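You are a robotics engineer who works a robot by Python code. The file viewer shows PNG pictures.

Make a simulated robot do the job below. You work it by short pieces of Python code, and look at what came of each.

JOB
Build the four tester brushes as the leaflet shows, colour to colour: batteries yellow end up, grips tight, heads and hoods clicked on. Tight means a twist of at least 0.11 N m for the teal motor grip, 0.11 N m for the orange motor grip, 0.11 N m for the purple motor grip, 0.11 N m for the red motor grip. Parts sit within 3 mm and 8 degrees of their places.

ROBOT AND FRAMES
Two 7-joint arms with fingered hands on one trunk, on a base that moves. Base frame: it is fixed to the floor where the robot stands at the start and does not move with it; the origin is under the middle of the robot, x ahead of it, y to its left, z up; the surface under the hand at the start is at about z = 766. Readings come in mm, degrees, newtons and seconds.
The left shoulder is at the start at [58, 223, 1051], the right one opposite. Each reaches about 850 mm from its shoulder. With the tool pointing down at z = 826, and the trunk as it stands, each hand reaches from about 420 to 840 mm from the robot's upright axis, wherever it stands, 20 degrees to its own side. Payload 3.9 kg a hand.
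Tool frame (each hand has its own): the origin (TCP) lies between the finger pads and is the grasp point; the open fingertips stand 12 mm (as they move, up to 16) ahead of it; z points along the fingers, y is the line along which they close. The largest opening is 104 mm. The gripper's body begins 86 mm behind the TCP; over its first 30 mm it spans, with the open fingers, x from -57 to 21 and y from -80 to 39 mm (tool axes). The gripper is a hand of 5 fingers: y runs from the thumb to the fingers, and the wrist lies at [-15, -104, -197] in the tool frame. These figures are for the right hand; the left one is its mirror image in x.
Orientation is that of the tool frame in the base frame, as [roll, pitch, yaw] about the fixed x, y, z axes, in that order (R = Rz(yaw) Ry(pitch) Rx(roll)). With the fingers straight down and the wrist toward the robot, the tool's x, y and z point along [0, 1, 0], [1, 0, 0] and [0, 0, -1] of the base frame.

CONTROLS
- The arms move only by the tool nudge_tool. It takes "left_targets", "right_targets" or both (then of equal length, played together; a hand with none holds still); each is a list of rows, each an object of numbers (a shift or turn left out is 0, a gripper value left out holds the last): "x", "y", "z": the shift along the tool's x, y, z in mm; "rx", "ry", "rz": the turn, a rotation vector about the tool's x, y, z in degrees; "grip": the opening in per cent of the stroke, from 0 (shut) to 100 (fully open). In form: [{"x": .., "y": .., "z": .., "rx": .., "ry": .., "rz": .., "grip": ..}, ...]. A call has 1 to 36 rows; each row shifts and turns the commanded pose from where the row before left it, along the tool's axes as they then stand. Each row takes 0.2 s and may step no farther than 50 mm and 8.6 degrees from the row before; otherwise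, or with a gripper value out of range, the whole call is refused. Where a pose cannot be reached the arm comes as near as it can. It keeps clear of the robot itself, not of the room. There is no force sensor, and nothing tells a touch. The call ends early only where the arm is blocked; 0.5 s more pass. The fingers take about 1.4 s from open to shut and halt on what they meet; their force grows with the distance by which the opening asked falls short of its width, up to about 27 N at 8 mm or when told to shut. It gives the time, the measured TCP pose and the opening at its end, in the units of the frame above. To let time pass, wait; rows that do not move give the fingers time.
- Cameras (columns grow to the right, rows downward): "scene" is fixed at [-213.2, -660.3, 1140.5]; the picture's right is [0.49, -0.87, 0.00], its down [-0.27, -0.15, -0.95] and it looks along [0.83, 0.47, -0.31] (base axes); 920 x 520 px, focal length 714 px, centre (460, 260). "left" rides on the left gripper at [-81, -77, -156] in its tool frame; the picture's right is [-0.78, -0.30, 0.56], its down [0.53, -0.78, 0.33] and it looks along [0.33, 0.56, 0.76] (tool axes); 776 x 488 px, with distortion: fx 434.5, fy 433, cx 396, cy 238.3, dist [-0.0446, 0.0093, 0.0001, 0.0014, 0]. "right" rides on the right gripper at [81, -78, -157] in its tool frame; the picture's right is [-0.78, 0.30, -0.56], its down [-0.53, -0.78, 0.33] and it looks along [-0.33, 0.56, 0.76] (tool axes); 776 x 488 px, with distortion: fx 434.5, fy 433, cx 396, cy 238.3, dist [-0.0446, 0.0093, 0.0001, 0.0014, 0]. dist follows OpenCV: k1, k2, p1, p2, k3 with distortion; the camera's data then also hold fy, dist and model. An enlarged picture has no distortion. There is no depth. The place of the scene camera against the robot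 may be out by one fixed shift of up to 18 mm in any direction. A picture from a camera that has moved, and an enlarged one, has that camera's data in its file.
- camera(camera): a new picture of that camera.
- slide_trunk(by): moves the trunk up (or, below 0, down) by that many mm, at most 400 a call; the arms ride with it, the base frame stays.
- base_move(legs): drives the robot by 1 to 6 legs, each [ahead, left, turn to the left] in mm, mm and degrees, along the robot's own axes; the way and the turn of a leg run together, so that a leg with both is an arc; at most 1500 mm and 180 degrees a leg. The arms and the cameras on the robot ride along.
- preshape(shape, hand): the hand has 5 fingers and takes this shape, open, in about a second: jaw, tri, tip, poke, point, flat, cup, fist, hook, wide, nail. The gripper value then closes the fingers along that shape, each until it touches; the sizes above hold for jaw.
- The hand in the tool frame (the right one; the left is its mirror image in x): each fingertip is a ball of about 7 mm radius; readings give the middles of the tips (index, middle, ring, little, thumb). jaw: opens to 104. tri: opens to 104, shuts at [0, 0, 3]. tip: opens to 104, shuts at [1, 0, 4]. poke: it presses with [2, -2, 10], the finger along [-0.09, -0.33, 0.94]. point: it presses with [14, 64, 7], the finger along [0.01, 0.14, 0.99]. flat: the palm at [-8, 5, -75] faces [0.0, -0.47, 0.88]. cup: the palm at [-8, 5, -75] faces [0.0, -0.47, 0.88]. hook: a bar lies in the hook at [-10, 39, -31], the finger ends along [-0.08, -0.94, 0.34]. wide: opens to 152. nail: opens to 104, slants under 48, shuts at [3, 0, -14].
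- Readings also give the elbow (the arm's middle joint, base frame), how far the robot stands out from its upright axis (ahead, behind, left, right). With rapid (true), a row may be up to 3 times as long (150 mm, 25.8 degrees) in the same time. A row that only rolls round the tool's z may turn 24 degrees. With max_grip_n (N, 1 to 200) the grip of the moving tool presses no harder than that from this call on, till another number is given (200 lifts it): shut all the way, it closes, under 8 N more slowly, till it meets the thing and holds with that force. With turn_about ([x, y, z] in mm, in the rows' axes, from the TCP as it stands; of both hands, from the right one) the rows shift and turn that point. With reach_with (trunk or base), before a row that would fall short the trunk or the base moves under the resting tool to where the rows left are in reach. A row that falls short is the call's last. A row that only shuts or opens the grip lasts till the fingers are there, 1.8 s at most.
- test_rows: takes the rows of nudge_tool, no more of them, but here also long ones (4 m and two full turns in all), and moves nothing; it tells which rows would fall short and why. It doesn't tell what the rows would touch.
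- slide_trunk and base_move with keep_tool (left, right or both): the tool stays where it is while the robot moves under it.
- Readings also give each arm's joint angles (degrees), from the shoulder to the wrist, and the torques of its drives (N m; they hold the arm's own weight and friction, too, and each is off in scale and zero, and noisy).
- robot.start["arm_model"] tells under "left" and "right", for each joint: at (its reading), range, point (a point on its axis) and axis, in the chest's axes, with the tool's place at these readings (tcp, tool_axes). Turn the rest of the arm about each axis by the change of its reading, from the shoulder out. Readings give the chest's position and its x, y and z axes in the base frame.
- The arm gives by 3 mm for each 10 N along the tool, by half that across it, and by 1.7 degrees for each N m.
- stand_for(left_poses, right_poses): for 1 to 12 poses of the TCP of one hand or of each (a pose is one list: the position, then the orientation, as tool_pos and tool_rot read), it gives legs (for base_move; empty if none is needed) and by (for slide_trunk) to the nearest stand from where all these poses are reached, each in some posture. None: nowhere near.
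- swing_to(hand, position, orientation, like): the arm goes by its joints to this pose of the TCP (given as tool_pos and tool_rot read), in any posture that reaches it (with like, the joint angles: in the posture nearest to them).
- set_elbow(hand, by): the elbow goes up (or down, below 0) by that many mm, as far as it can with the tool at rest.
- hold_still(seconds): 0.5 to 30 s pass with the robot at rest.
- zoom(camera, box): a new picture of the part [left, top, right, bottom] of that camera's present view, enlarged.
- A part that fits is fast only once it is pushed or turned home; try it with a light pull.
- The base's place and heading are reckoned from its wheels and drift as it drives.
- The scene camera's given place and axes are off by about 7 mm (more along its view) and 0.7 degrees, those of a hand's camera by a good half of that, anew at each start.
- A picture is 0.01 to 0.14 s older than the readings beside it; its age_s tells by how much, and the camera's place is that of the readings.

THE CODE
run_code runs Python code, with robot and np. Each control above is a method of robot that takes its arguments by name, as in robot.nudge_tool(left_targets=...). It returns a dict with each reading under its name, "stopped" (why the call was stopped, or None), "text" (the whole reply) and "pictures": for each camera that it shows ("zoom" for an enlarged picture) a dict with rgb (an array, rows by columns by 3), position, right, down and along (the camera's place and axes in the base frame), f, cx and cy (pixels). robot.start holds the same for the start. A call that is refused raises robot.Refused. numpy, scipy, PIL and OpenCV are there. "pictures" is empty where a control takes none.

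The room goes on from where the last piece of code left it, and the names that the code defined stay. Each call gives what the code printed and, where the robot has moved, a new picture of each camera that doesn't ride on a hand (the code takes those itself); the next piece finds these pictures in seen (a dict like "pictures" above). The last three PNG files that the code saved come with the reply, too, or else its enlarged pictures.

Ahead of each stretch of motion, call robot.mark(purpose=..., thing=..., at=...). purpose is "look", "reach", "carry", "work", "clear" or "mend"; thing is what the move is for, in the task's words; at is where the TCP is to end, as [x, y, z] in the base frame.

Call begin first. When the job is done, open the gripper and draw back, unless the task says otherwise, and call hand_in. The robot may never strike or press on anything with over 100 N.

Request:
begin()

```text
The code runs in /workdir/runs/start0.
clock: 0.0
left_tool_pos: [502.8, -11.7, 1009.4]
left_tool_rot: [-180.0, -0.1, 90.0]
left_opening: 103.6
left_shape: jaw
left_fingertips: [[-6.4, 57.4, 3.2], [10.9, 58.7, 4.1], [27.7, 59.6, 0.9], [42.6, 57.4, -18.7], [-0.3, -59.6, 1.7]]
left_joint angles: [98.7, 10.7, -59.6, 100.5, 53.9, -114.0, 71.7]
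left_joint torques: [11.64, 1.14, 4.89, 0.43, -0.71, 0.29, -0.06]
left_elbow: [379.4, 267.0, 1055.4]
right_tool_pos: [352.2, -409.5, 1035.2]
right_tool_rot: [179.9, -0.1, 90.0]
right_opening: 103.6
right_shape: jaw
right_fingertips: [[6.6, 57.7, 2.9], [-11.3, 59.0, 3.1], [-28.5, 58.5, -1.3], [-42.9, 57.0, -19.0], [-0.4, -59.3, 2.5]]
right_joint angles: [51.4, 122.8, -20.6, 124.3, 111.6, -61.1, 21.1]
right_joint torques: [1.7, 7.89, 5.77, -4.16, -0.23, 0.69, -0.02]
right_elbow: [-41.4, -502.6, 1190.5]
trunk travel left (down, up): [-175.0, 216.0]
robot x, y, heading: [1.0, 3.1, -0.2]
stands out: [580.0, 424.0, 330.0, 580.0]
chest position: [20.0, -2.7, 1057.8]
chest axes: [[0.9859, 0.0003, -0.1674], [0.0, 1.0, 0.0018], [0.1674, -0.0018, 0.9859]]
at 0 s; pictures: scene
```

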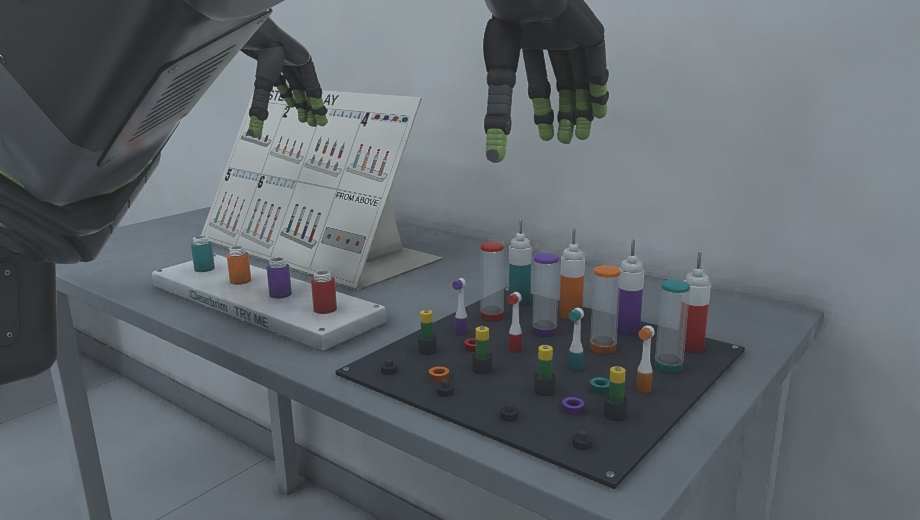

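```python
from PIL import Image
import json
print(robot.start.keys())
print(json.dumps(robot.start['arm_model'],default=lambda o: o.tolist()) )
def save(p,n): Image.fromarray(p['rgb']).save(n)
z=robot.zoom(camera='scene',box=[190,80,440,290]); save(z['pictures']['zoom'],'a.png')
print(z['text'])
l=robot.camera(camera='left'); save(l['pictures']['left'],'b.png')
r=robot.camera(camera='right'); save(r['pictures']['right'],'c.png')
print({k:v for k,v in l['pictures']['left'].items() if k!='rgb'})
print({k:v for k,v in r['pictures']['right'].items() if k!='rgb'})
print({k:v for k,v in robot.start['pictures']['scene'].items() if k!='rgb'})
```

```text
dict_keys(['stopped', 'text', 'clock', 'left_tool_pos', 'left_tool_rot', 'left_opening', 'left_shape', 'left_fingertips', 'left_joint angles', 'left_joint torques', 'left_elbow', 'right_tool_pos', 'right_tool_rot', 'right_opening', 'right_shape', 'right_fingertips', 'right_joint angles', 'right_joint torques', 'right_elbow', 'trunk travel left (down, up)', 'robot x, y, heading', 'stands out', 'chest position', 'chest axes', 'pictures', 'arm_model'])
{"left": {"at": [98.67, 10.65, -59.55, 100.54, 53.89, -114.02, 71.69], "range": [[-66.0, 170.0], [-23.0, 147.0], [-147.0, 147.0], [2.0, 144.0], [-164.0, 164.0], [-115.0, 115.0], [-172.0, 172.0]], "point": [[39.1, 155.5, 0.2], [39.1, 225.0, 0.1], [134.6, 243.2, 14.7], [358.9, 268.6, 59.3], [368.8, 185.4, 111.6], [348.5, 7.3, 212.5], [388.5, 7.2, 174.7]], "axis": [[-0.0003, -1.0, 0.0018], [-0.1515, 0.0018, 0.9885], [-0.9715, -0.1848, -0.1486], [0.2231, -0.4996, -0.837], [0.0987, 0.8658, -0.4905], [-0.652, -0.3161, -0.6892], [-0.7268, 0.0018, 0.6868]], "slides": [false, false, false, false, false, false, false], "tcp": [484.4, -8.2, 35.5], "tool_axes": [[-0.0001, 1.0, -0.0027], [0.9859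, 0.0006, 0.1672], [0.1672, -0.0027, -0.9859]]}, "right": {"at": [51.4, 122.77, -20.64, 124.26, 111.64, -61.12, 21.14], "range": [[-66.0, 170.0], [-23.0, 147.0], [-147.0, 147.0], [2.0, 144.0], [-164.0, 164.0], [-115.0, 115.0], [-172.0, 172.0]], "point": [[39.0, -151.6, 0.8], [38.9, -221.1, 0.9], [-2.7, -303.7, 34.2], [-83.5, -500.1, 122.9], [6.9, -485.6, 160.0], [194.4, -420.6, 213.8], [234.4, -420.8, 176.0]], "axis": [[-0.0003, -1.0, 0.0018], [-0.6232, -0.0012, -0.782], [-0.4236, -0.8401, 0.3389], [-0.3955, 0.5081, 0.7651], [0.912, 0.3158, 0.2617], [0.2469, -0.9322, 0.2646], [0.7273, -0.0022, -0.6863]], "slides": [false, false, false, false, false, false, false], "tcp": [330.5, -406.2, 36.8], "tool_axes": [[0.0006, 1.0, -0.0026], [0.9858, -0.0002, 0.1678], [0.1678, -0.0026, -0.9858]]}}
2.48 times; it has an f, cx and cy of its own
{'position': array([ 426.5,  -93.1, 1165.4]), 'right': array([-0.2951, -0.7769, -0.5563]), 'down': array([-0.7785,  0.533 , -0.3315]), 'along': array([ 0.554 ,  0.3352, -0.7621]), 'f': 434.5, 'cx': 396.0, 'cy': 238.3, 'fy': 433.0, 'dist': array([-0.0446,  0.0093,  0.0001,  0.0014,  0.    ]), 'model': 'radial', 'age_s': 0.119}
{'position': array([ 275.4, -329.1, 1191.6]), 'right': array([ 0.2954, -0.7769,  0.5559]), 'down': array([-0.7772, -0.5338, -0.3333]), 'along': array([ 0.5557, -0.3336, -0.7615]), 'f': 434.5, 'cx': 396.0, 'cy': 238.3, 'fy': 433.0, 'dist': array([-0.0446,  0.0093,  0.0001,  0.0014,  0.    ]), 'model': 'radial', 'age_s': 0.112}
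{'position': array([-213.2, -660.3, 1140.5]), 'right': array([ 0.4894, -0.8721,  0.    ]), 'down': array([-0.267 , -0.1498, -0.952 ]), 'along': array([ 0.8302,  0.4659, -0.3061]), 'f': 714.3, 'cx': 460.0, 'cy': 260.0, 'age_s': 0.091}
at 0 s; pictures: a.png, b.png, c.png
```

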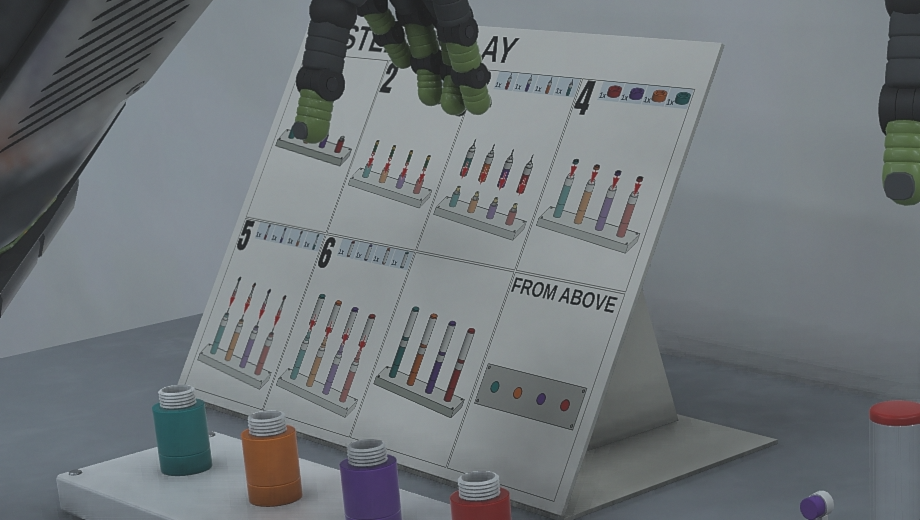

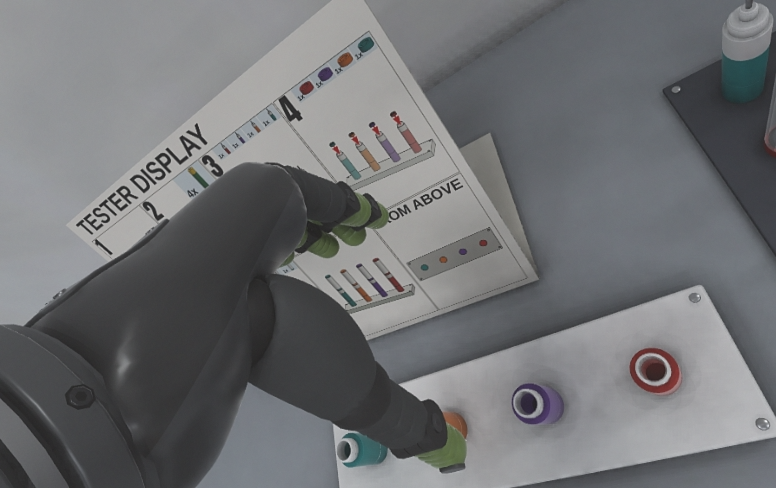

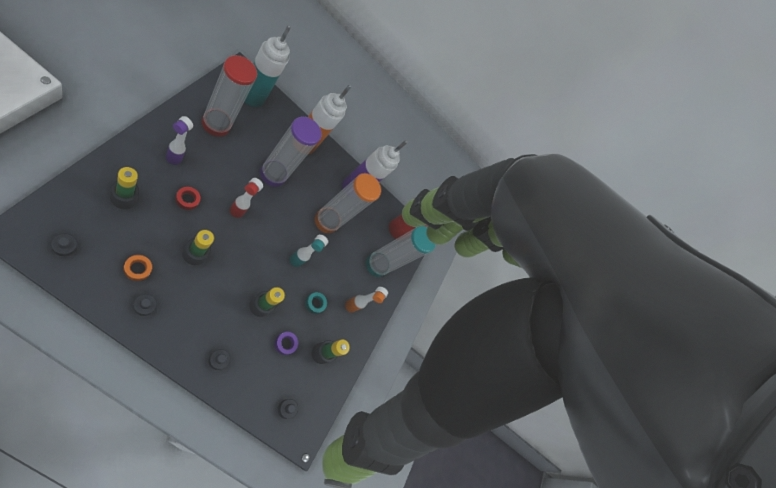

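```python
def zoom(cam,box,n):
    z=robot.zoom(camera=cam,box=box); p=z['pictures']['zoom']; save(p,n); return p
zoom('scene',[255,95,345,175],'a.png')
zoom('scene',[325,100,415,190],'b.png')
zoom('scene',[205,160,325,260],'c.png')
```

```text
at 0 s; pictures: a.png, b.png, c.png
```

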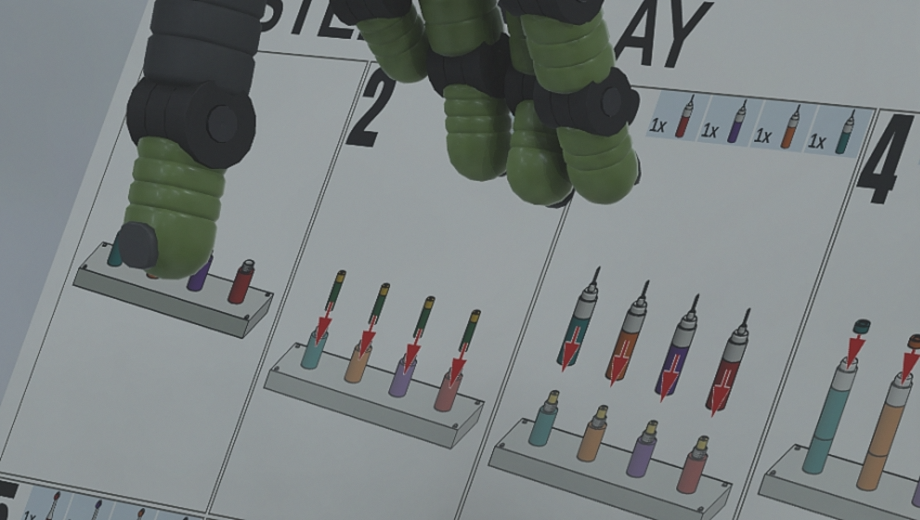

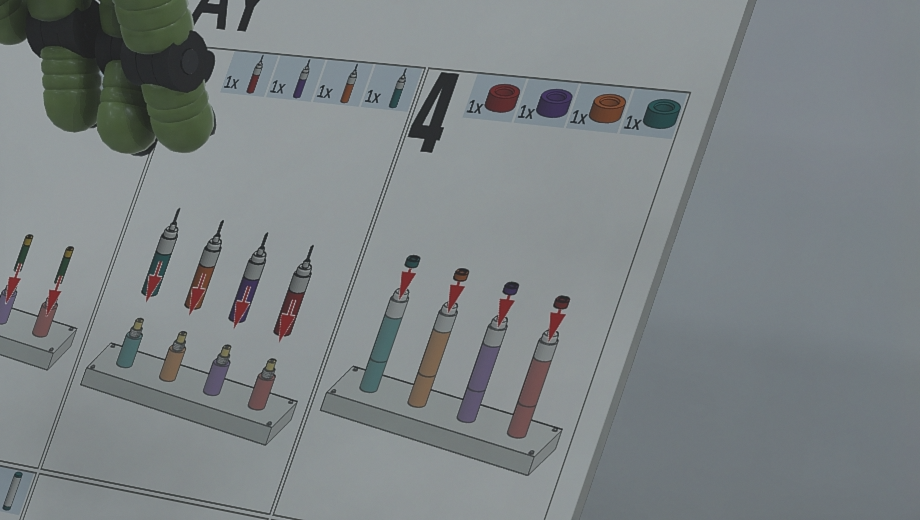

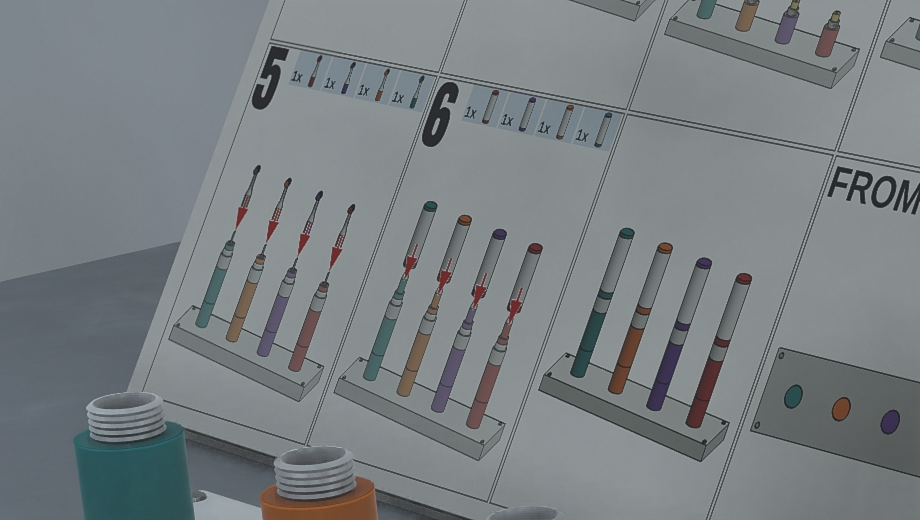

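```python
zoom('left',[270,20,450,200],'a.png')
zoom('left',[130,90,300,220],'b.png')
zoom('left',[300,190,520,330],'c.png')
```

```text
at 0 s; pictures: a.png, b.png, c.png
```

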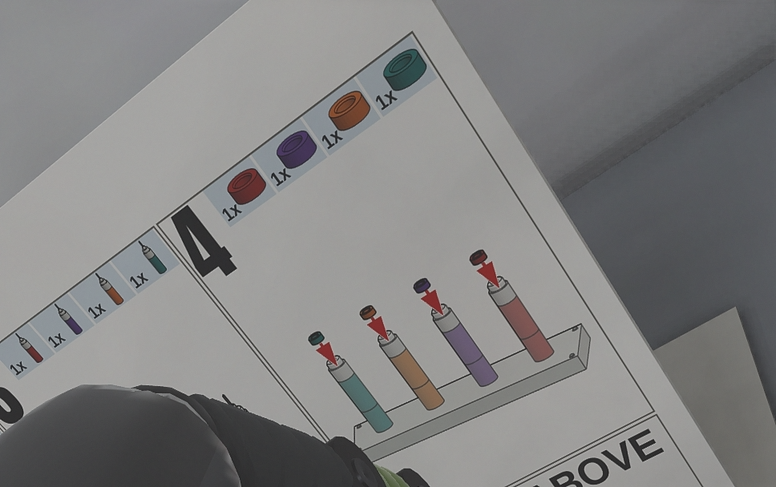

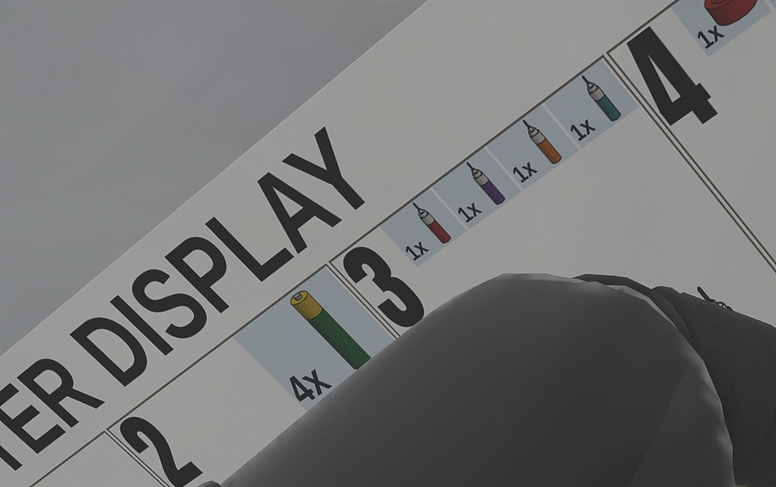

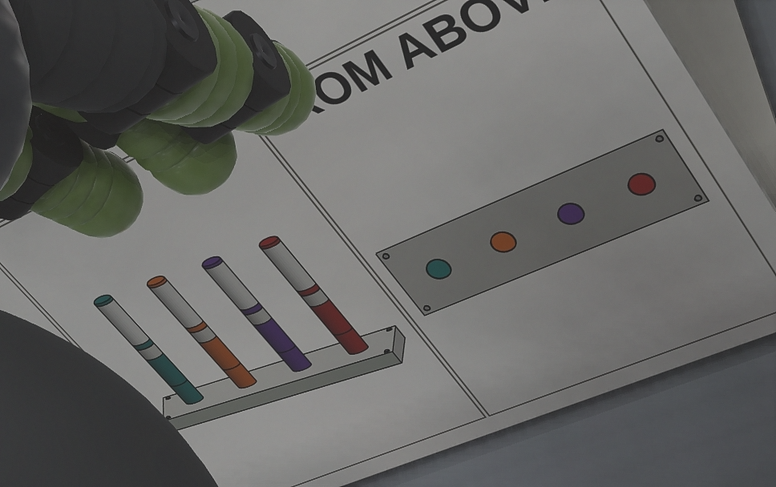

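```python
zoom('scene',[350,280,570,430],'a.png')
zoom('scene',[460,205,740,385],'b.png')
zoom('scene',[170,220,370,340],'c.png')
```

```text
at 0 s; pictures: a.png, b.png, c.png
```

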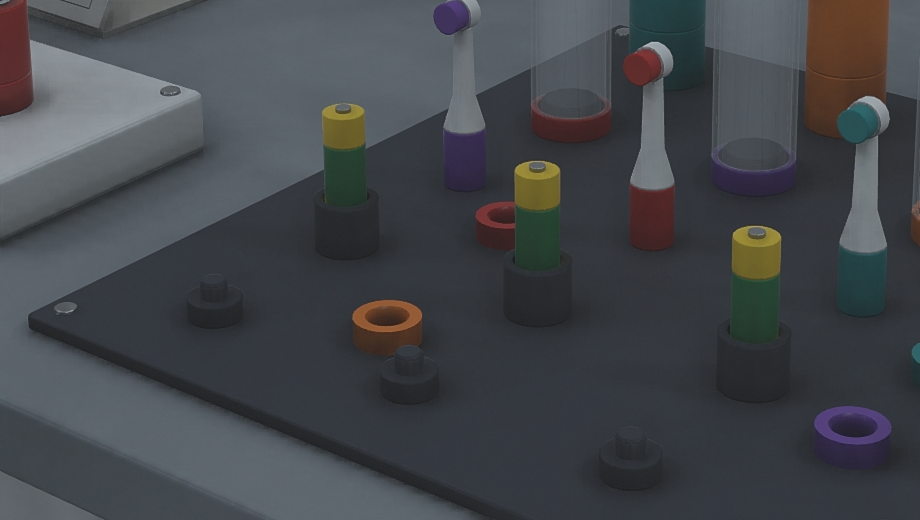

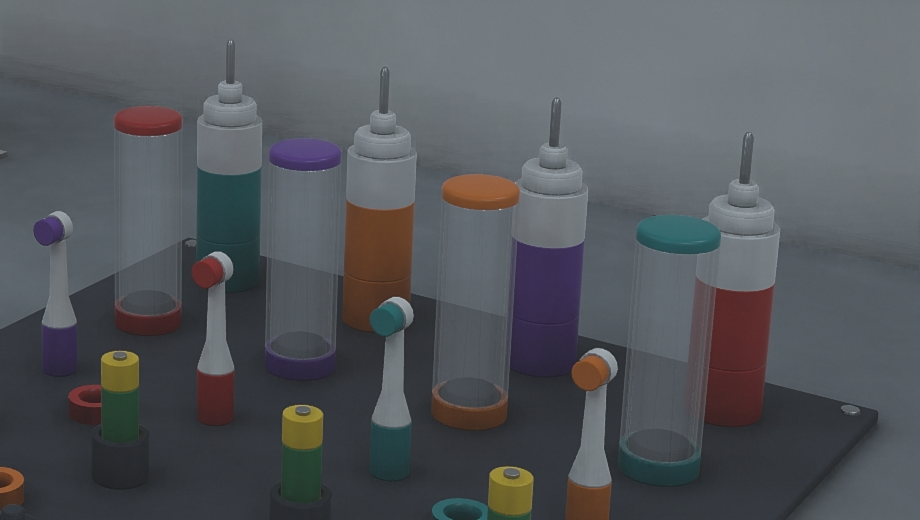

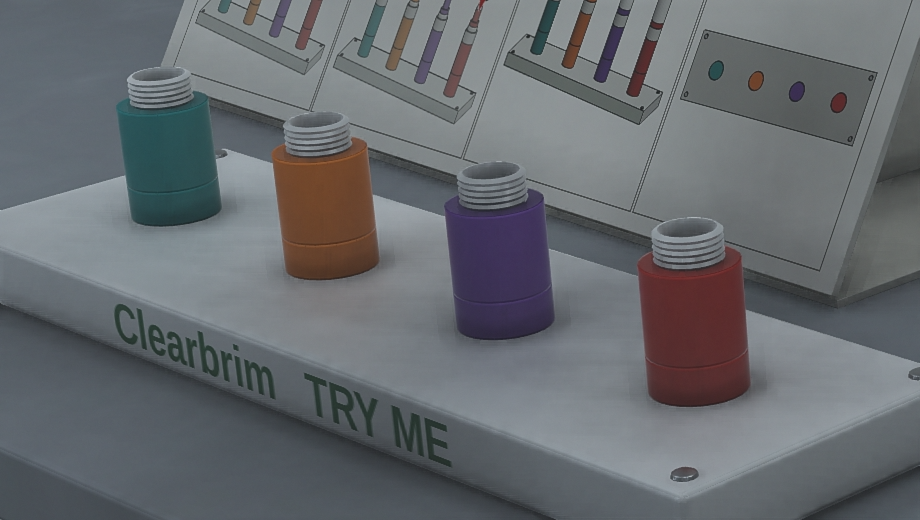

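```python
R0=r['pictures']['right']; L0=l['pictures']['left']; S0=robot.start['pictures']['scene']
zr1=zoom('right',[30,140,280,330],'a.png')
zr2=zoom('right',[190,20,450,220],'b.png')
zr3=zoom('right',[190,220,450,440],'c.png')
for z in (zr1,zr2,zr3): print({k:v for k,v in z.items() if k!='rgb'})
```

```text
{'position': array([ 275.4, -329.1, 1191.6]), 'right': array([ 0.2954, -0.7769,  0.5559]), 'down': array([-0.7772, -0.5338, -0.3333]), 'along': array([ 0.5557, -0.3336, -0.7615]), 'f': 1075.1, 'cx': 1000.7, 'cy': 252.2, 'age_s': 0.112}
{'position': array([ 275.4, -329.1, 1191.6]), 'right': array([ 0.2954, -0.7769,  0.5559]), 'down': array([-0.7772, -0.5338, -0.3333]), 'along': array([ 0.5557, -0.3336, -0.7615]), 'f': 1030.5, 'cx': 573.3, 'cy': 530.8, 'age_s': 0.112}
{'position': array([ 275.4, -329.1, 1191.6]), 'right': array([ 0.2954, -0.7769,  0.5559]), 'down': array([-0.7772, -0.5338, -0.3333]), 'along': array([ 0.5557, -0.3336, -0.7615]), 'f': 941.0, 'cx': 556.9, 'cy': 40.2, 'age_s': 0.112}
at 0 s; pictures: a.png, b.png, c.png
```

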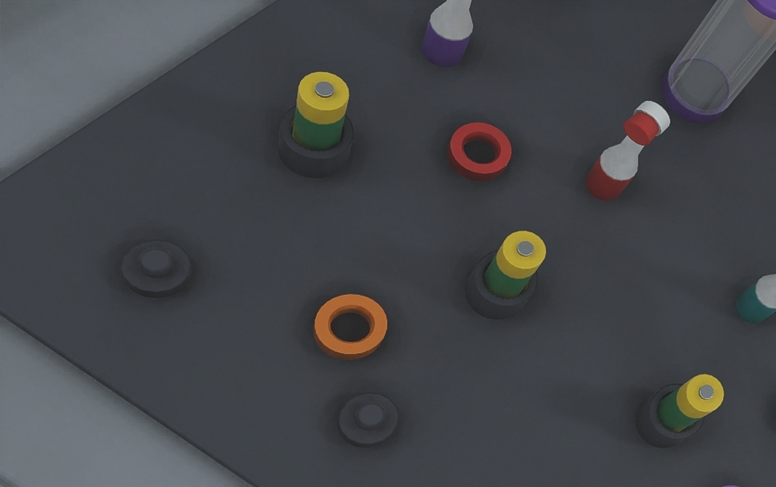

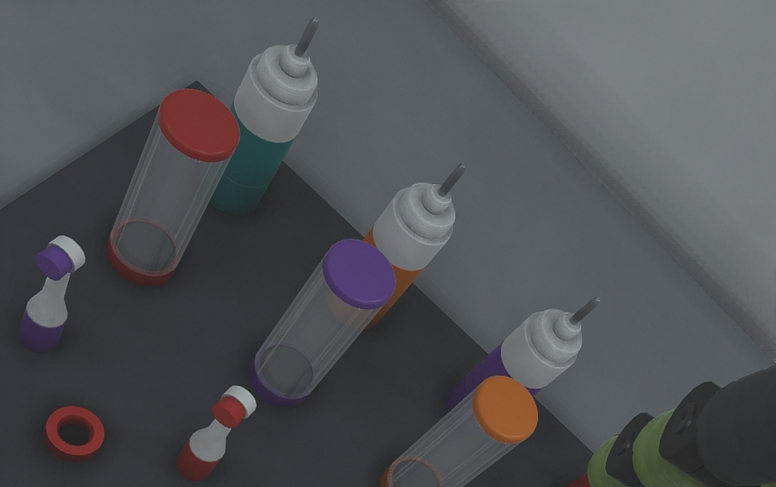

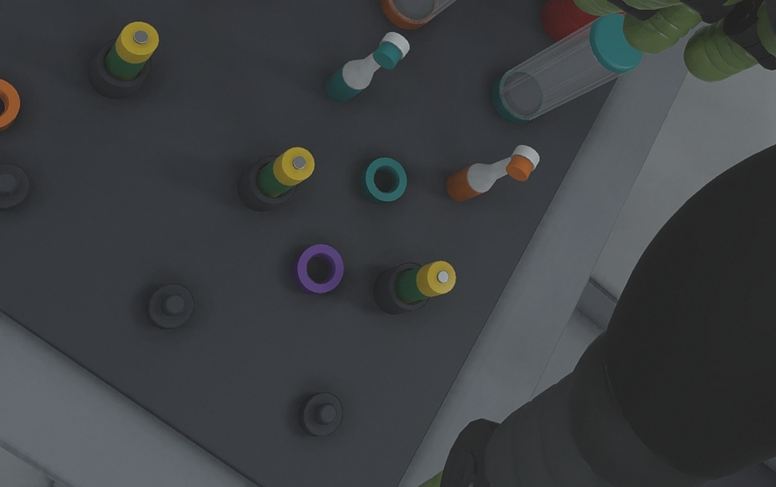

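```python
import cv2
from scipy.spatial.transform import Rotation as Rot
np.set_printoptions(precision=1,suppress=True,linewidth=160)
def camR(p):
    M=np.array([p['right'],p['down'],p['along']],float).T
    U,_,Vt=np.linalg.svd(M); return U@Vt
def ray(p,u,v):
    if 'dist' in p and p['dist'] is not None:
        K=np.array([[p['f'],0,p['cx']],[0,p['fy'],p['cy']],[0,0,1]])
        x,y=cv2.undistortPoints(np.array([[[u,v]]],float),K,np.array(p['dist']))[0,0]
    else: x,y=(u-p['cx'])/p['f'],(v-p['cy'])/p.get('fy',p['f'])
    d=camR(p)@np.array([x,y,1.]); return np.array(p['position'],float),d/np.linalg.norm(d)
def proj(p,X):
    X=np.atleast_2d(np.array(X,float)); c=(X-p['position'])@camR(p)
    if 'dist' in p and p['dist'] is not None:
        K=np.array([[p['f'],0,p['cx']],[0,p['fy'],p['cy']],[0,0,1]])
        o=cv2.projectPoints(c,np.zeros(3),np.zeros(3),K,np.array(p['dist']))[0][:,0]
    else: o=np.c_[p['f']*c[:,0]/c[:,2]+p['cx'],p.get('fy',p['f'])*c[:,1]/c[:,2]+p['cy']]
    return o if len(o)>1 else o[0]
def tri(*obs):
    A=np.zeros((3,3));b=np.zeros(3);rs=[]
    for p,u,v in obs:
        o,d=ray(p,u,v);M=np.eye(3)-np.outer(d,d);A+=M;b+=M@o;rs.append((o,M))
    X=np.linalg.solve(A,b); return X,[round(float(np.linalg.norm(M@(X-o))),1) for o,M in rs]
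def onz(p,u,v,z):
    o,d=ray(p,u,v); return o+d*(z-o[2])/d[2]
zs1=robot.zoom(camera='scene',box=[350,280,570,430])['pictures']['zoom']
zs2=robot.zoom(camera='scene',box=[460,205,740,385])['pictures']['zoom']
zs3=robot.zoom(camera='scene',box=[170,220,370,340])['pictures']['zoom']
print('b1',tri((zs1,343,108),(zr1,324,89)))
print('b2',tri((zs1,537,167),(zr1,525,248)))
print('b3',tri((zs1,757,232),(zr1,706,392)))
print('b4',tri((zs2,511,473),(zr3,443,277)))
print('ring o',tri((zs1,387,315),(zr1,351,323)))
print('ring p',tri((zs1,852,423),(zr3,320,268)))
print('ring r',tri((zs1,507,215),(zr1,480,148)))
print('ring t',tri((zs2,460,512),(zr3,386,179)))
print('pin t',tri((zs2,231,41),(zr2,315,20)))
print('pin o',tri((zs2,385,68),(zr2,462,167)))
print('pin p',tri((zs2,557,99),(zr2,597,301)))
print('hood r',tri((zs2,148,117),(zr2,199,122)))
print('hood p',tri((zs2,305,150),(zr2,360,271)))
print('hood o',tri((zs2,481,186),(zr2,506,408)))
print('screw',tri((zs1,65,308),(S0,346,369)),tri((S0,611,474),(R0,306,458)))
print('stand screw',tri((zs3,684,474),(L0,763,424)),tri((S0,376,306),(L0,695,297),(R0,45,80)))
print('cup r',tri((zs3,688,228),(L0,652,368)))
print('cup p',tri((zs3,492,171),(L0,528,404)))
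print('cup t',tri((zs3,158,75),(L0,347,451)))
```

```text
b1 (array([ 441.7, -248.1,  829.5]), [0.3, 0.3])
b2 (array([ 430.7, -325.6,  828.2]), [1.2, 1.2])
b3 (array([ 419.5, -404. ,  827.1]), [2.9, 2.9])
b4 (array([ 408.1, -483.1,  825.4]), [4.2, 4.2])
ring o (array([ 394.1, -292.7,  784.4]), [0.3, 0.3])
ring p (array([ 399.4, -443.3,  783.2]), [3.5, 3.5])
ring r (array([ 473.9, -291.8,  787. ]), [1.2, 1.2])
ring t (array([ 451. , -453.7,  784.2]), [3.7, 3.7])
pin t (array([ 618.7, -281.8,  902.7]), [3.0, 3.0])
pin o (array([ 609.7, -358. ,  901.1]), [4.7, 4.7])
pin p (array([ 601.4, -435.5,  898.8]), [6.2, 6.2])
hood r (array([ 559.7, -270.7,  881. ]), [2.0, 2.0])
hood p (array([ 550.6, -347. ,  879.3]), [3.7, 3.7])
hood o (array([ 540.6, -424.7,  877.8]), [5.5, 5.5])
screw (array([-213.2, -660.3, 1140.5]), [0.0, 0.0]) (array([ 314.9, -510.4,  772. ]), [3.8, 3.8])
stand screw (array([ 411.4, -118.9,  791. ]), [3.4, 3.4]) (array([ 498.3, -136.3,  792.2]), [3.2, 3.2, 5.0])
cup r (array([462.1, -81.9, 843.4]), [3.2, 3.2])
cup p (array([472.5,   2.5, 844.5]), [5.0, 5.0])
cup t (array([496.7, 173. , 843. ]), [9.0, 9.0])
at 0 s; pictures: 017_zoom.png, 018_zoom.png, 019_zoom.png
```

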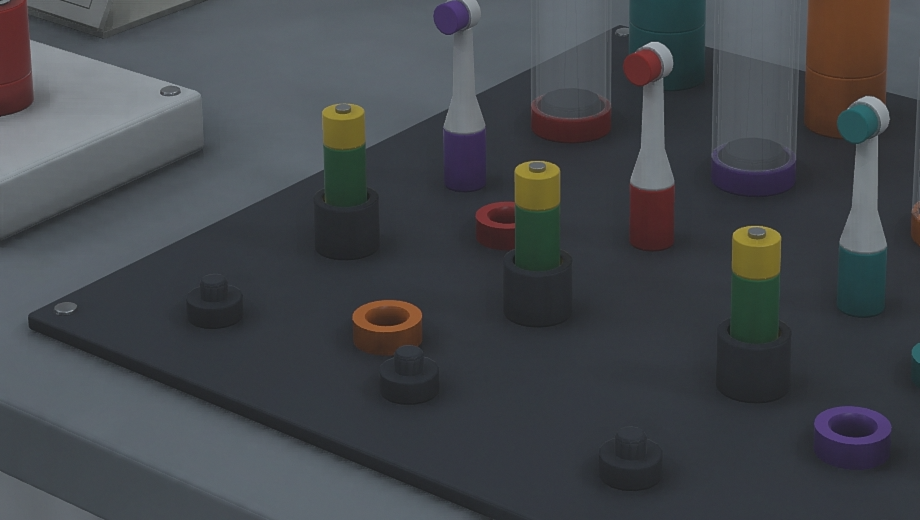

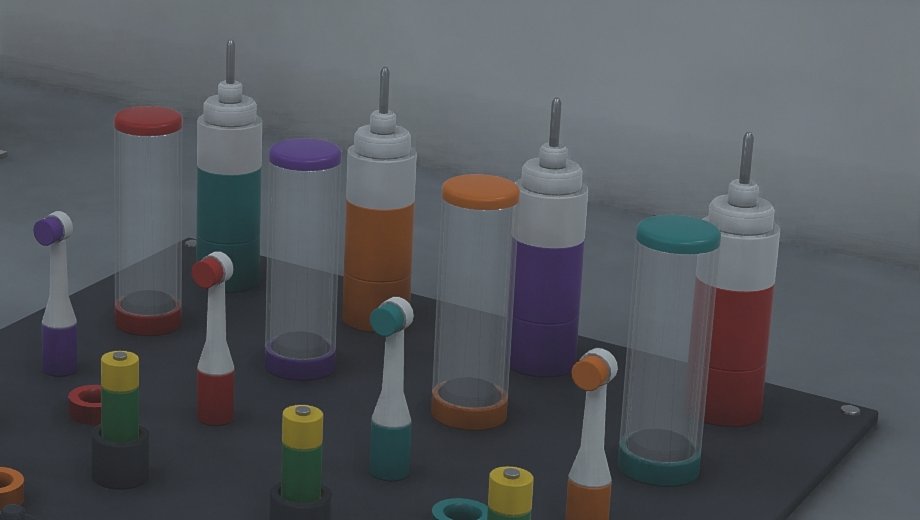

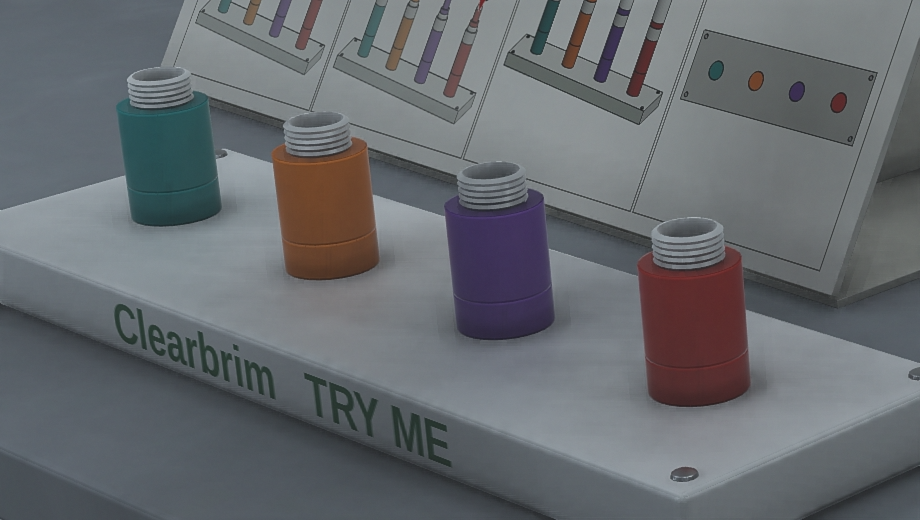

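```python
def zat(cam,p,X,mag=6,n=None):
    u,v=proj(p,X); W,H=(920,520) if cam=='scene' else (776,488)
    w,h=W/mag/2,H/mag/2
    u=min(max(u,w),W-w); v=min(max(v,h),H-h)
    z=robot.zoom(camera=cam,box=[float(u-w),float(v-h),float(u+w),float(v+h)])['pictures']['zoom']
    if n: save(z,n)
    return z
zoom('left',[590,330,720,410],'a.png')
zoom('scene',[620,245,773,332],'b.png')
zoom('scene',[205,180,290,250],'c.png')
```

```text
at 0 s; pictures: a.png, b.png, c.png
```

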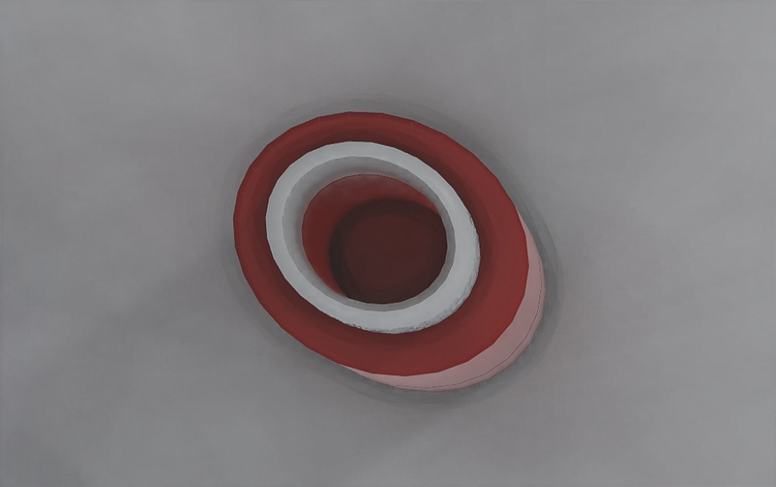

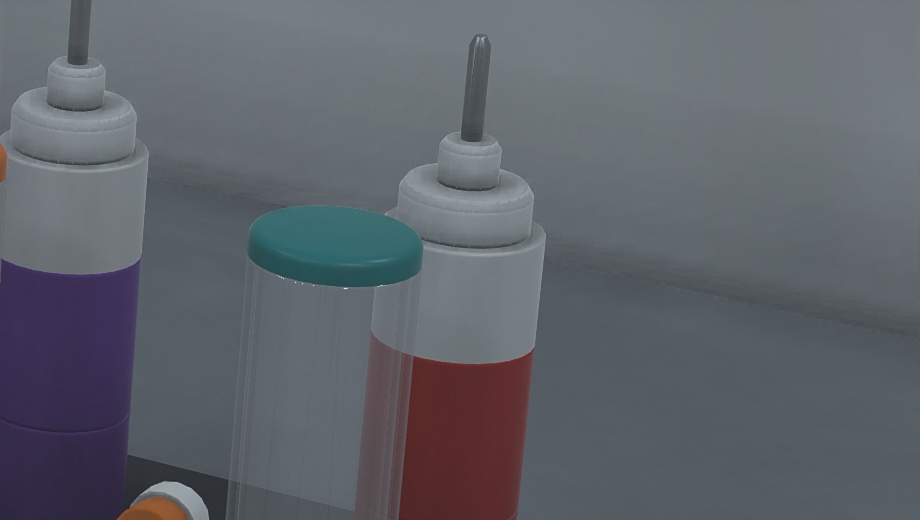

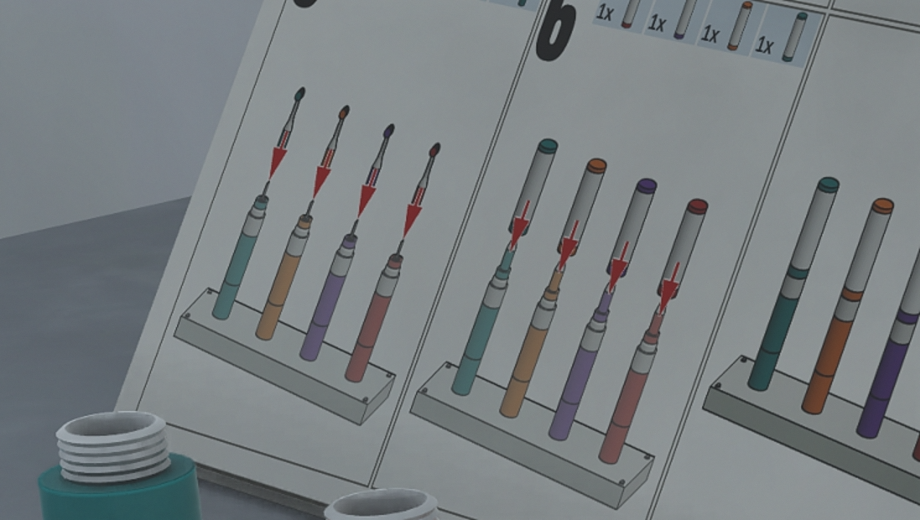

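```python
zoom('scene',[400,0,700,170],'a.png')
zoom('left',[690,0,776,160],'b.png')
zoom('scene',[570,305,723,392],'c.png')
```

```text
at 0 s; pictures: a.png, b.png, c.png
```

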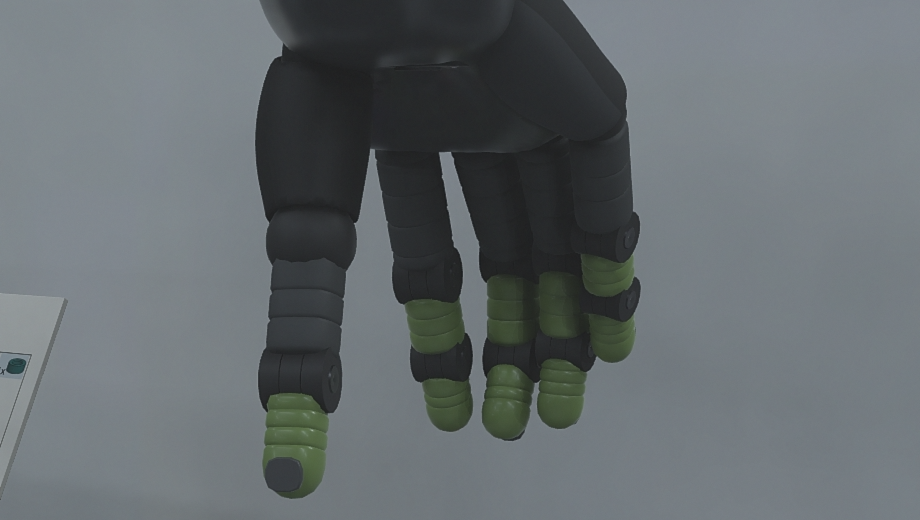

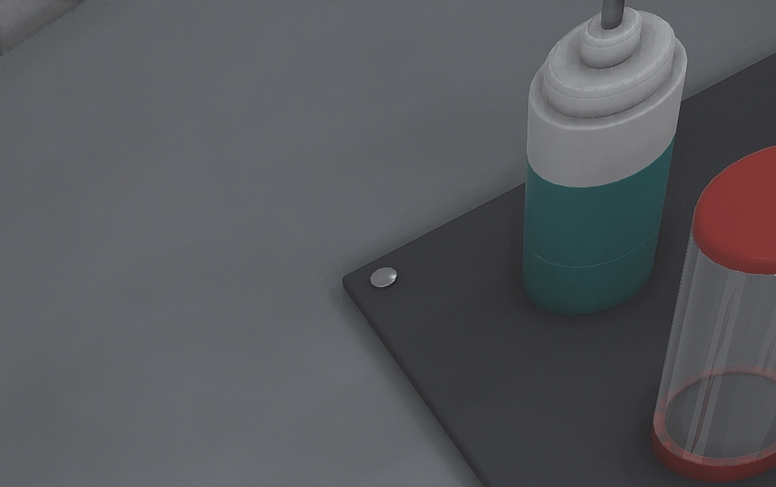

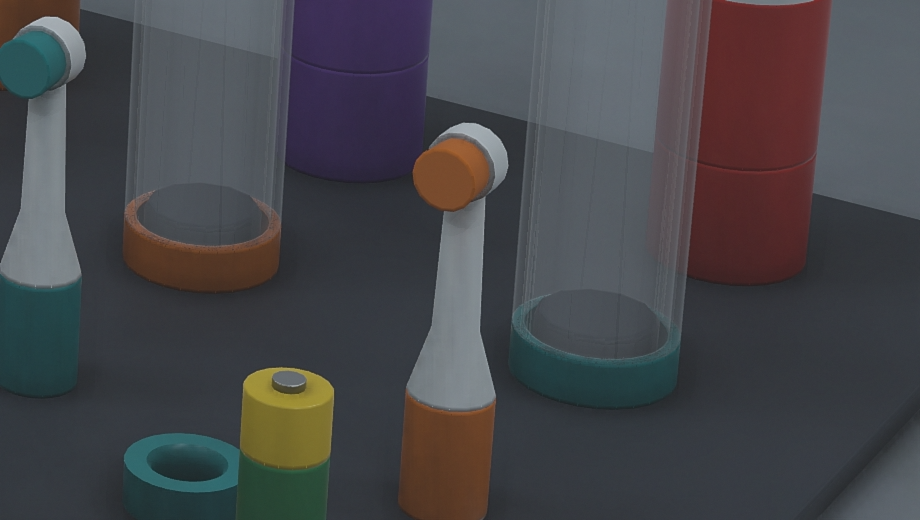

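```python
from scipy import ndimage as ndi, optimize as opt
from PIL import ImageDraw
def samp(img,uv):
    sh=uv.shape[:-1]; uv=uv.reshape(-1,2)
    return np.stack([ndi.map_coordinates(img[...,c],[uv[:,1]-0.5,uv[:,0]-0.5],order=1,mode='nearest') for c in range(3)],-1).reshape(sh+(3,))
def pj(p,X):
    X=np.asarray(X,float); return np.asarray(proj(p,X.reshape(-1,3))).reshape(X.shape[:-1]+(2,))
def blur(p,s=1.0):
    k='_b%.1f'%s
    if k not in p: p[k]=ndi.gaussian_filter(p['rgb'].astype(np.float32),(s,s,0))
    return p[k]
def fitcircle(p,X,r,search=2.0,arc=None,rtol=0.15,step=0.25):
    # horizontal circle at height X[2]; arc=(a0,a1) deg measured from the direction toward the camera
    img=blur(p,1.2); X=np.array(X,float)
    a0=np.arctan2(*(p['position']-X)[[1,0]])
    a=a0+np.radians(np.linspace(*(arc or (0,354)),60))
    e=np.c_[np.cos(a),np.sin(a),0*a]
    mm=np.linalg.norm(p['position']-X)/p['f']
    def sc(q):
        q=np.atleast_2d(q)
        c=X+np.c_[q[:,0],q[:,1],0*q[:,0]]
        uv=pj(p,c[:,None]+e[None]*q[:,2,None,None]); uo=pj(p,c[:,None]+e[None]*(q[:,2,None,None]+0.2))
        t=np.gradient(uv,axis=1); n=np.stack([t[...,1],-t[...,0]],-1); n/=np.linalg.norm(n,axis=-1,keepdims=True)
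        g=np.linalg.norm(samp(img,uv+1.2*n)-samp(img,uv-1.2*n),axis=-1)
        return np.sqrt(g).mean(1)
    gs=np.arange(-search,search+1e-6,step); rs=np.arange(r*(1-rtol),r*(1+rtol)+1e-6,step) if rtol>0 else [r]
    Q=np.array([[x,y,rr] for x in gs for y in gs for rr in rs]); s=sc(Q); q=Q[s.argmax()]
    if rtol>0:
        o=opt.minimize(lambda q:-sc(q)[0],q,method='Nelder-Mead',options=dict(initial_simplex=q+np.r_[np.zeros((1,3)),np.eye(3)*0.15],xatol=0.01,fatol=1e-3)); q=o.x
    else:
        o=opt.minimize(lambda w:-sc([w[0],w[1],r])[0],q[:2],method='Nelder-Mead',options=dict(initial_simplex=q[:2]+np.r_[np.zeros((1,2)),np.eye(2)*0.15],xatol=0.01,fatol=1e-3)); q=np.r_[o.x,r]
    return X+[q[0],q[1],0],q[2],-o.fun
def circ(X,r,n=48):
    a=np.linspace(0,2*np.pi,n+1); return np.array(X)+r*np.c_[np.cos(a),np.sin(a),0*a]
def tile(p,X,r,label='',size=220,curves=None,half=None):
    uv=proj(p,X); h=half or max(25,1.7*r*p['f']/((np.array(X)-p['position'])@p['along']))
    im=Image.fromarray(p['rgb']).transform((size,size),Image.EXTENT,(uv[0]-h,uv[1]-h,uv[0]+h,uv[1]+h),Image.BICUBIC)
    im=im.point(lambda v:min(255,int(v*1.4)))
    d=ImageDraw.Draw(im)
    for c in (curves if curves is not None else [circ(X,r,24)]):
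        for u in (pj(p,c)-uv+h)*size/2/h: d.ellipse([u[0]-0.7,u[1]-0.7,u[0]+0.7,u[1]+0.7],fill=(0,255,0))
    u=size/2; d.line([u-4,u,u+4,u],fill=(255,0,255)); d.line([u,u-4,u,u+4],fill=(255,0,255))
    d.text((2,2),label,fill=(255,255,0)); return im
def sheet(ts,n,cols=6):
    s=ts[0].size; rows=(len(ts)+cols-1)//cols; im=Image.new('RGB',(s[0]*min(cols,len(ts)),s[1]*rows))
    for i,t in enumerate(ts): im.paste(t,((i%cols)*s[0],(i//cols)*s[1]))
    im.save(n)
clicks={'scene':{'b1':(zs1,343,108),'b2':(zs1,537,167),'b3':(zs1,757,232),'b4':(zs2,511,473),
 'ring_o':(zs1,387,315),'ring_p':(zs1,852,423),'ring_r':(zs1,507,215),'ring_t':(zs2,460,512),
 'ms_nl':(zs1,65,308),'ms_nr':(S0,611,474),'ms_fr':(zs2,850,410),'ms_fl':(zs2,191,243),
 'ss_nr':(zs3,684,474),'ss_fr':(zs1,170,91),'cup_r':(zs3,688,228),'cup_p':(zs3,492,171),'cup_o':(zs3,316,120),'cup_t':(zs3,158,75)},
 'right':{'b1':(zr1,324,89),'b2':(zr1,525,248),'b3':(zr1,706,392),'b4':(zr3,443,277),'ring_o':(zr1,351,323),'ring_p':(zr3,320,268),'ring_r':(zr1,480,148),'ring_t':(zr3,386,179),'ms_nr':(R0,306,458),'ss_fr':(R0,45,80)},
 'left':{'ss_nr':(L0,763,424),'ss_fr':(L0,695,297),'cup_r':(L0,652,368),'cup_p':(L0,528,404),'cup_t':(L0,347,451),'ms_fl':(L0,675,90)}}
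spec={'b':(828,2.7),'ri':(784,10.5),'ms':(773,3.7),'ss':(792,3.7),'cu':(843,11.3)}
def sp(n): return spec['b'] if n[0]=='b' else spec[n[:2]]
full={'scene':S0,'right':R0,'left':L0}
Z={}
for cam in clicks:
    ts=[]
    for n,(p,u,v) in clicks[cam].items():
        z,rr=sp(n); X=onz(p,u,v,z); zp=zat(cam,full[cam],X)
        C,rf,s=fitcircle(zp,X,rr,search=1.5,rtol=0.15)
        Z[cam,n]=(zp,C,rf); ts.append(tile(zp,C,rf,'%s r%.2f s%.1f'%(n,rf,s)))
    sheet(ts,cam+'.png')
```

```text
at 0 s; pictures: scene.png, right.png, left.png
```

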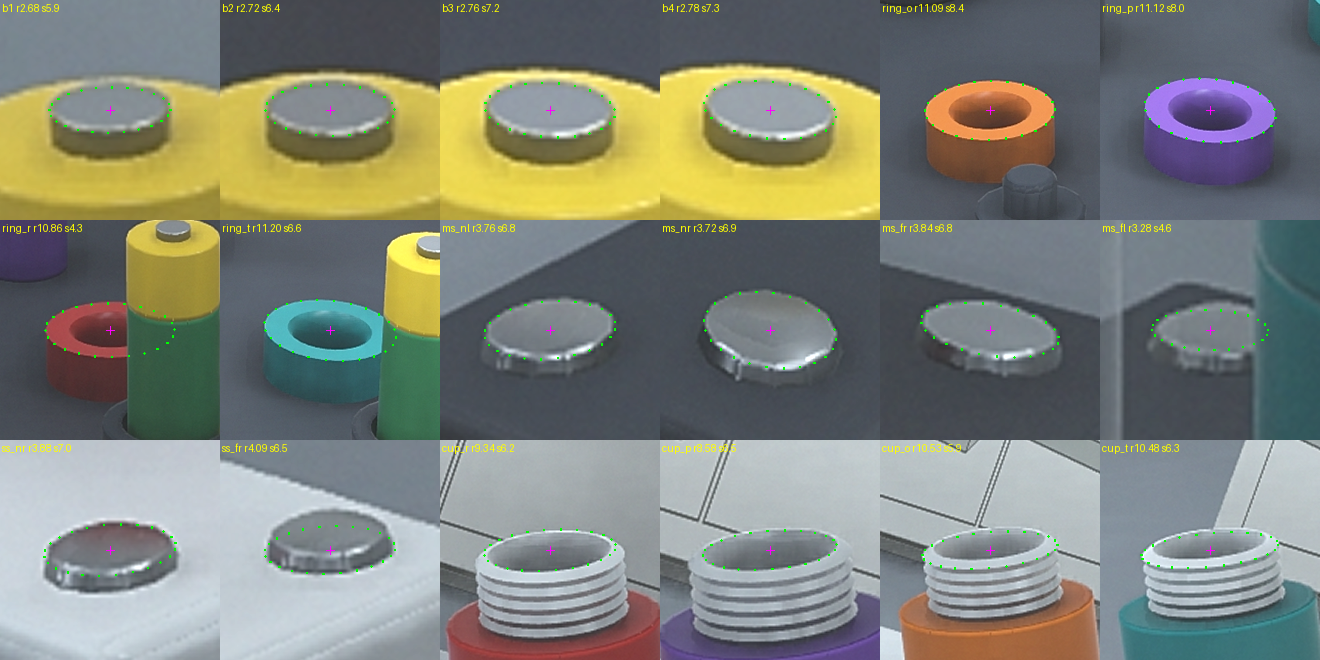

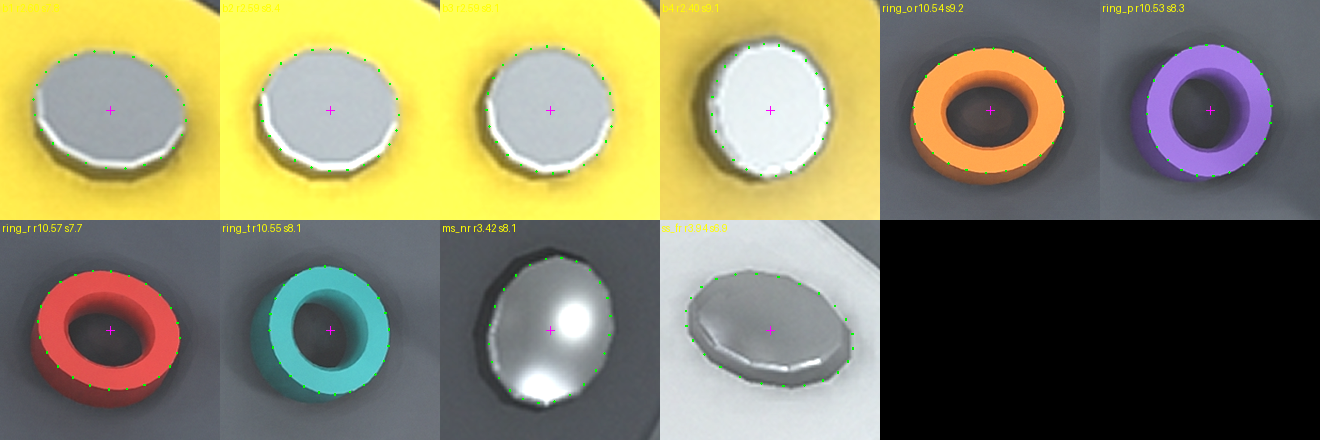

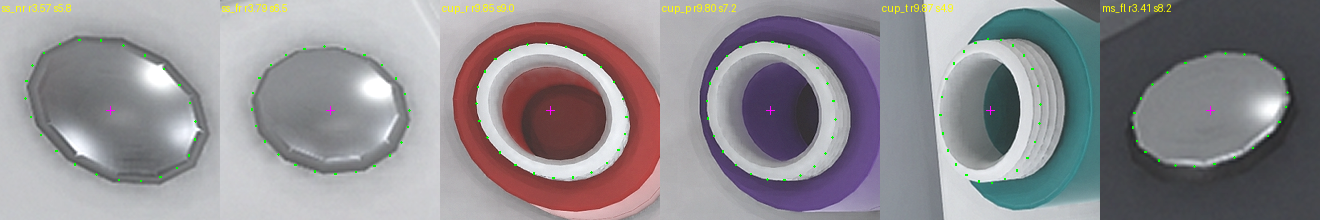

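```python
def toolR(rot): return Rot.from_euler('xyz',rot,degrees=True).as_matrix()
def tips(st,h): return np.array(st[h+'_tool_pos'])+np.array(st[h+'_fingertips'])@toolR(st[h+'_tool_rot']).T
ts=[]
for (cam,n),(zp,C,rf) in list(Z.items()):
    if n.startswith('cup'):
        C,rf,s=fitcircle(zp,C,8.1,search=2.5,rtol=0.1); Z[cam,n]=(zp,C,rf); ts.append(tile(zp,C,rf,'%s r%.2f s%.1f'%(n,rf,s)))
sheet(ts,'a.png')
st0=robot.start
ts=[];FT={}
for cam,h,ids in (('scene','right',[0,1,2,3,4]),('scene','left',[4,2]),('right','right',[0,4]),('left','left',[0,4])):
    T=tips(st0,h)
    for i in ids:
        zp=zat(cam,full[cam],T[i],mag=6 if cam=='scene' else 4); FT[cam,h,i]=(zp,T[i])
        ts.append(tile(zp,T[i],16,'%s %s %d'%(cam,h,i),size=300,curves=[]))
sheet(ts,'b.png',cols=4)
```

```text
at 0 s; pictures: a.png, b.png
```

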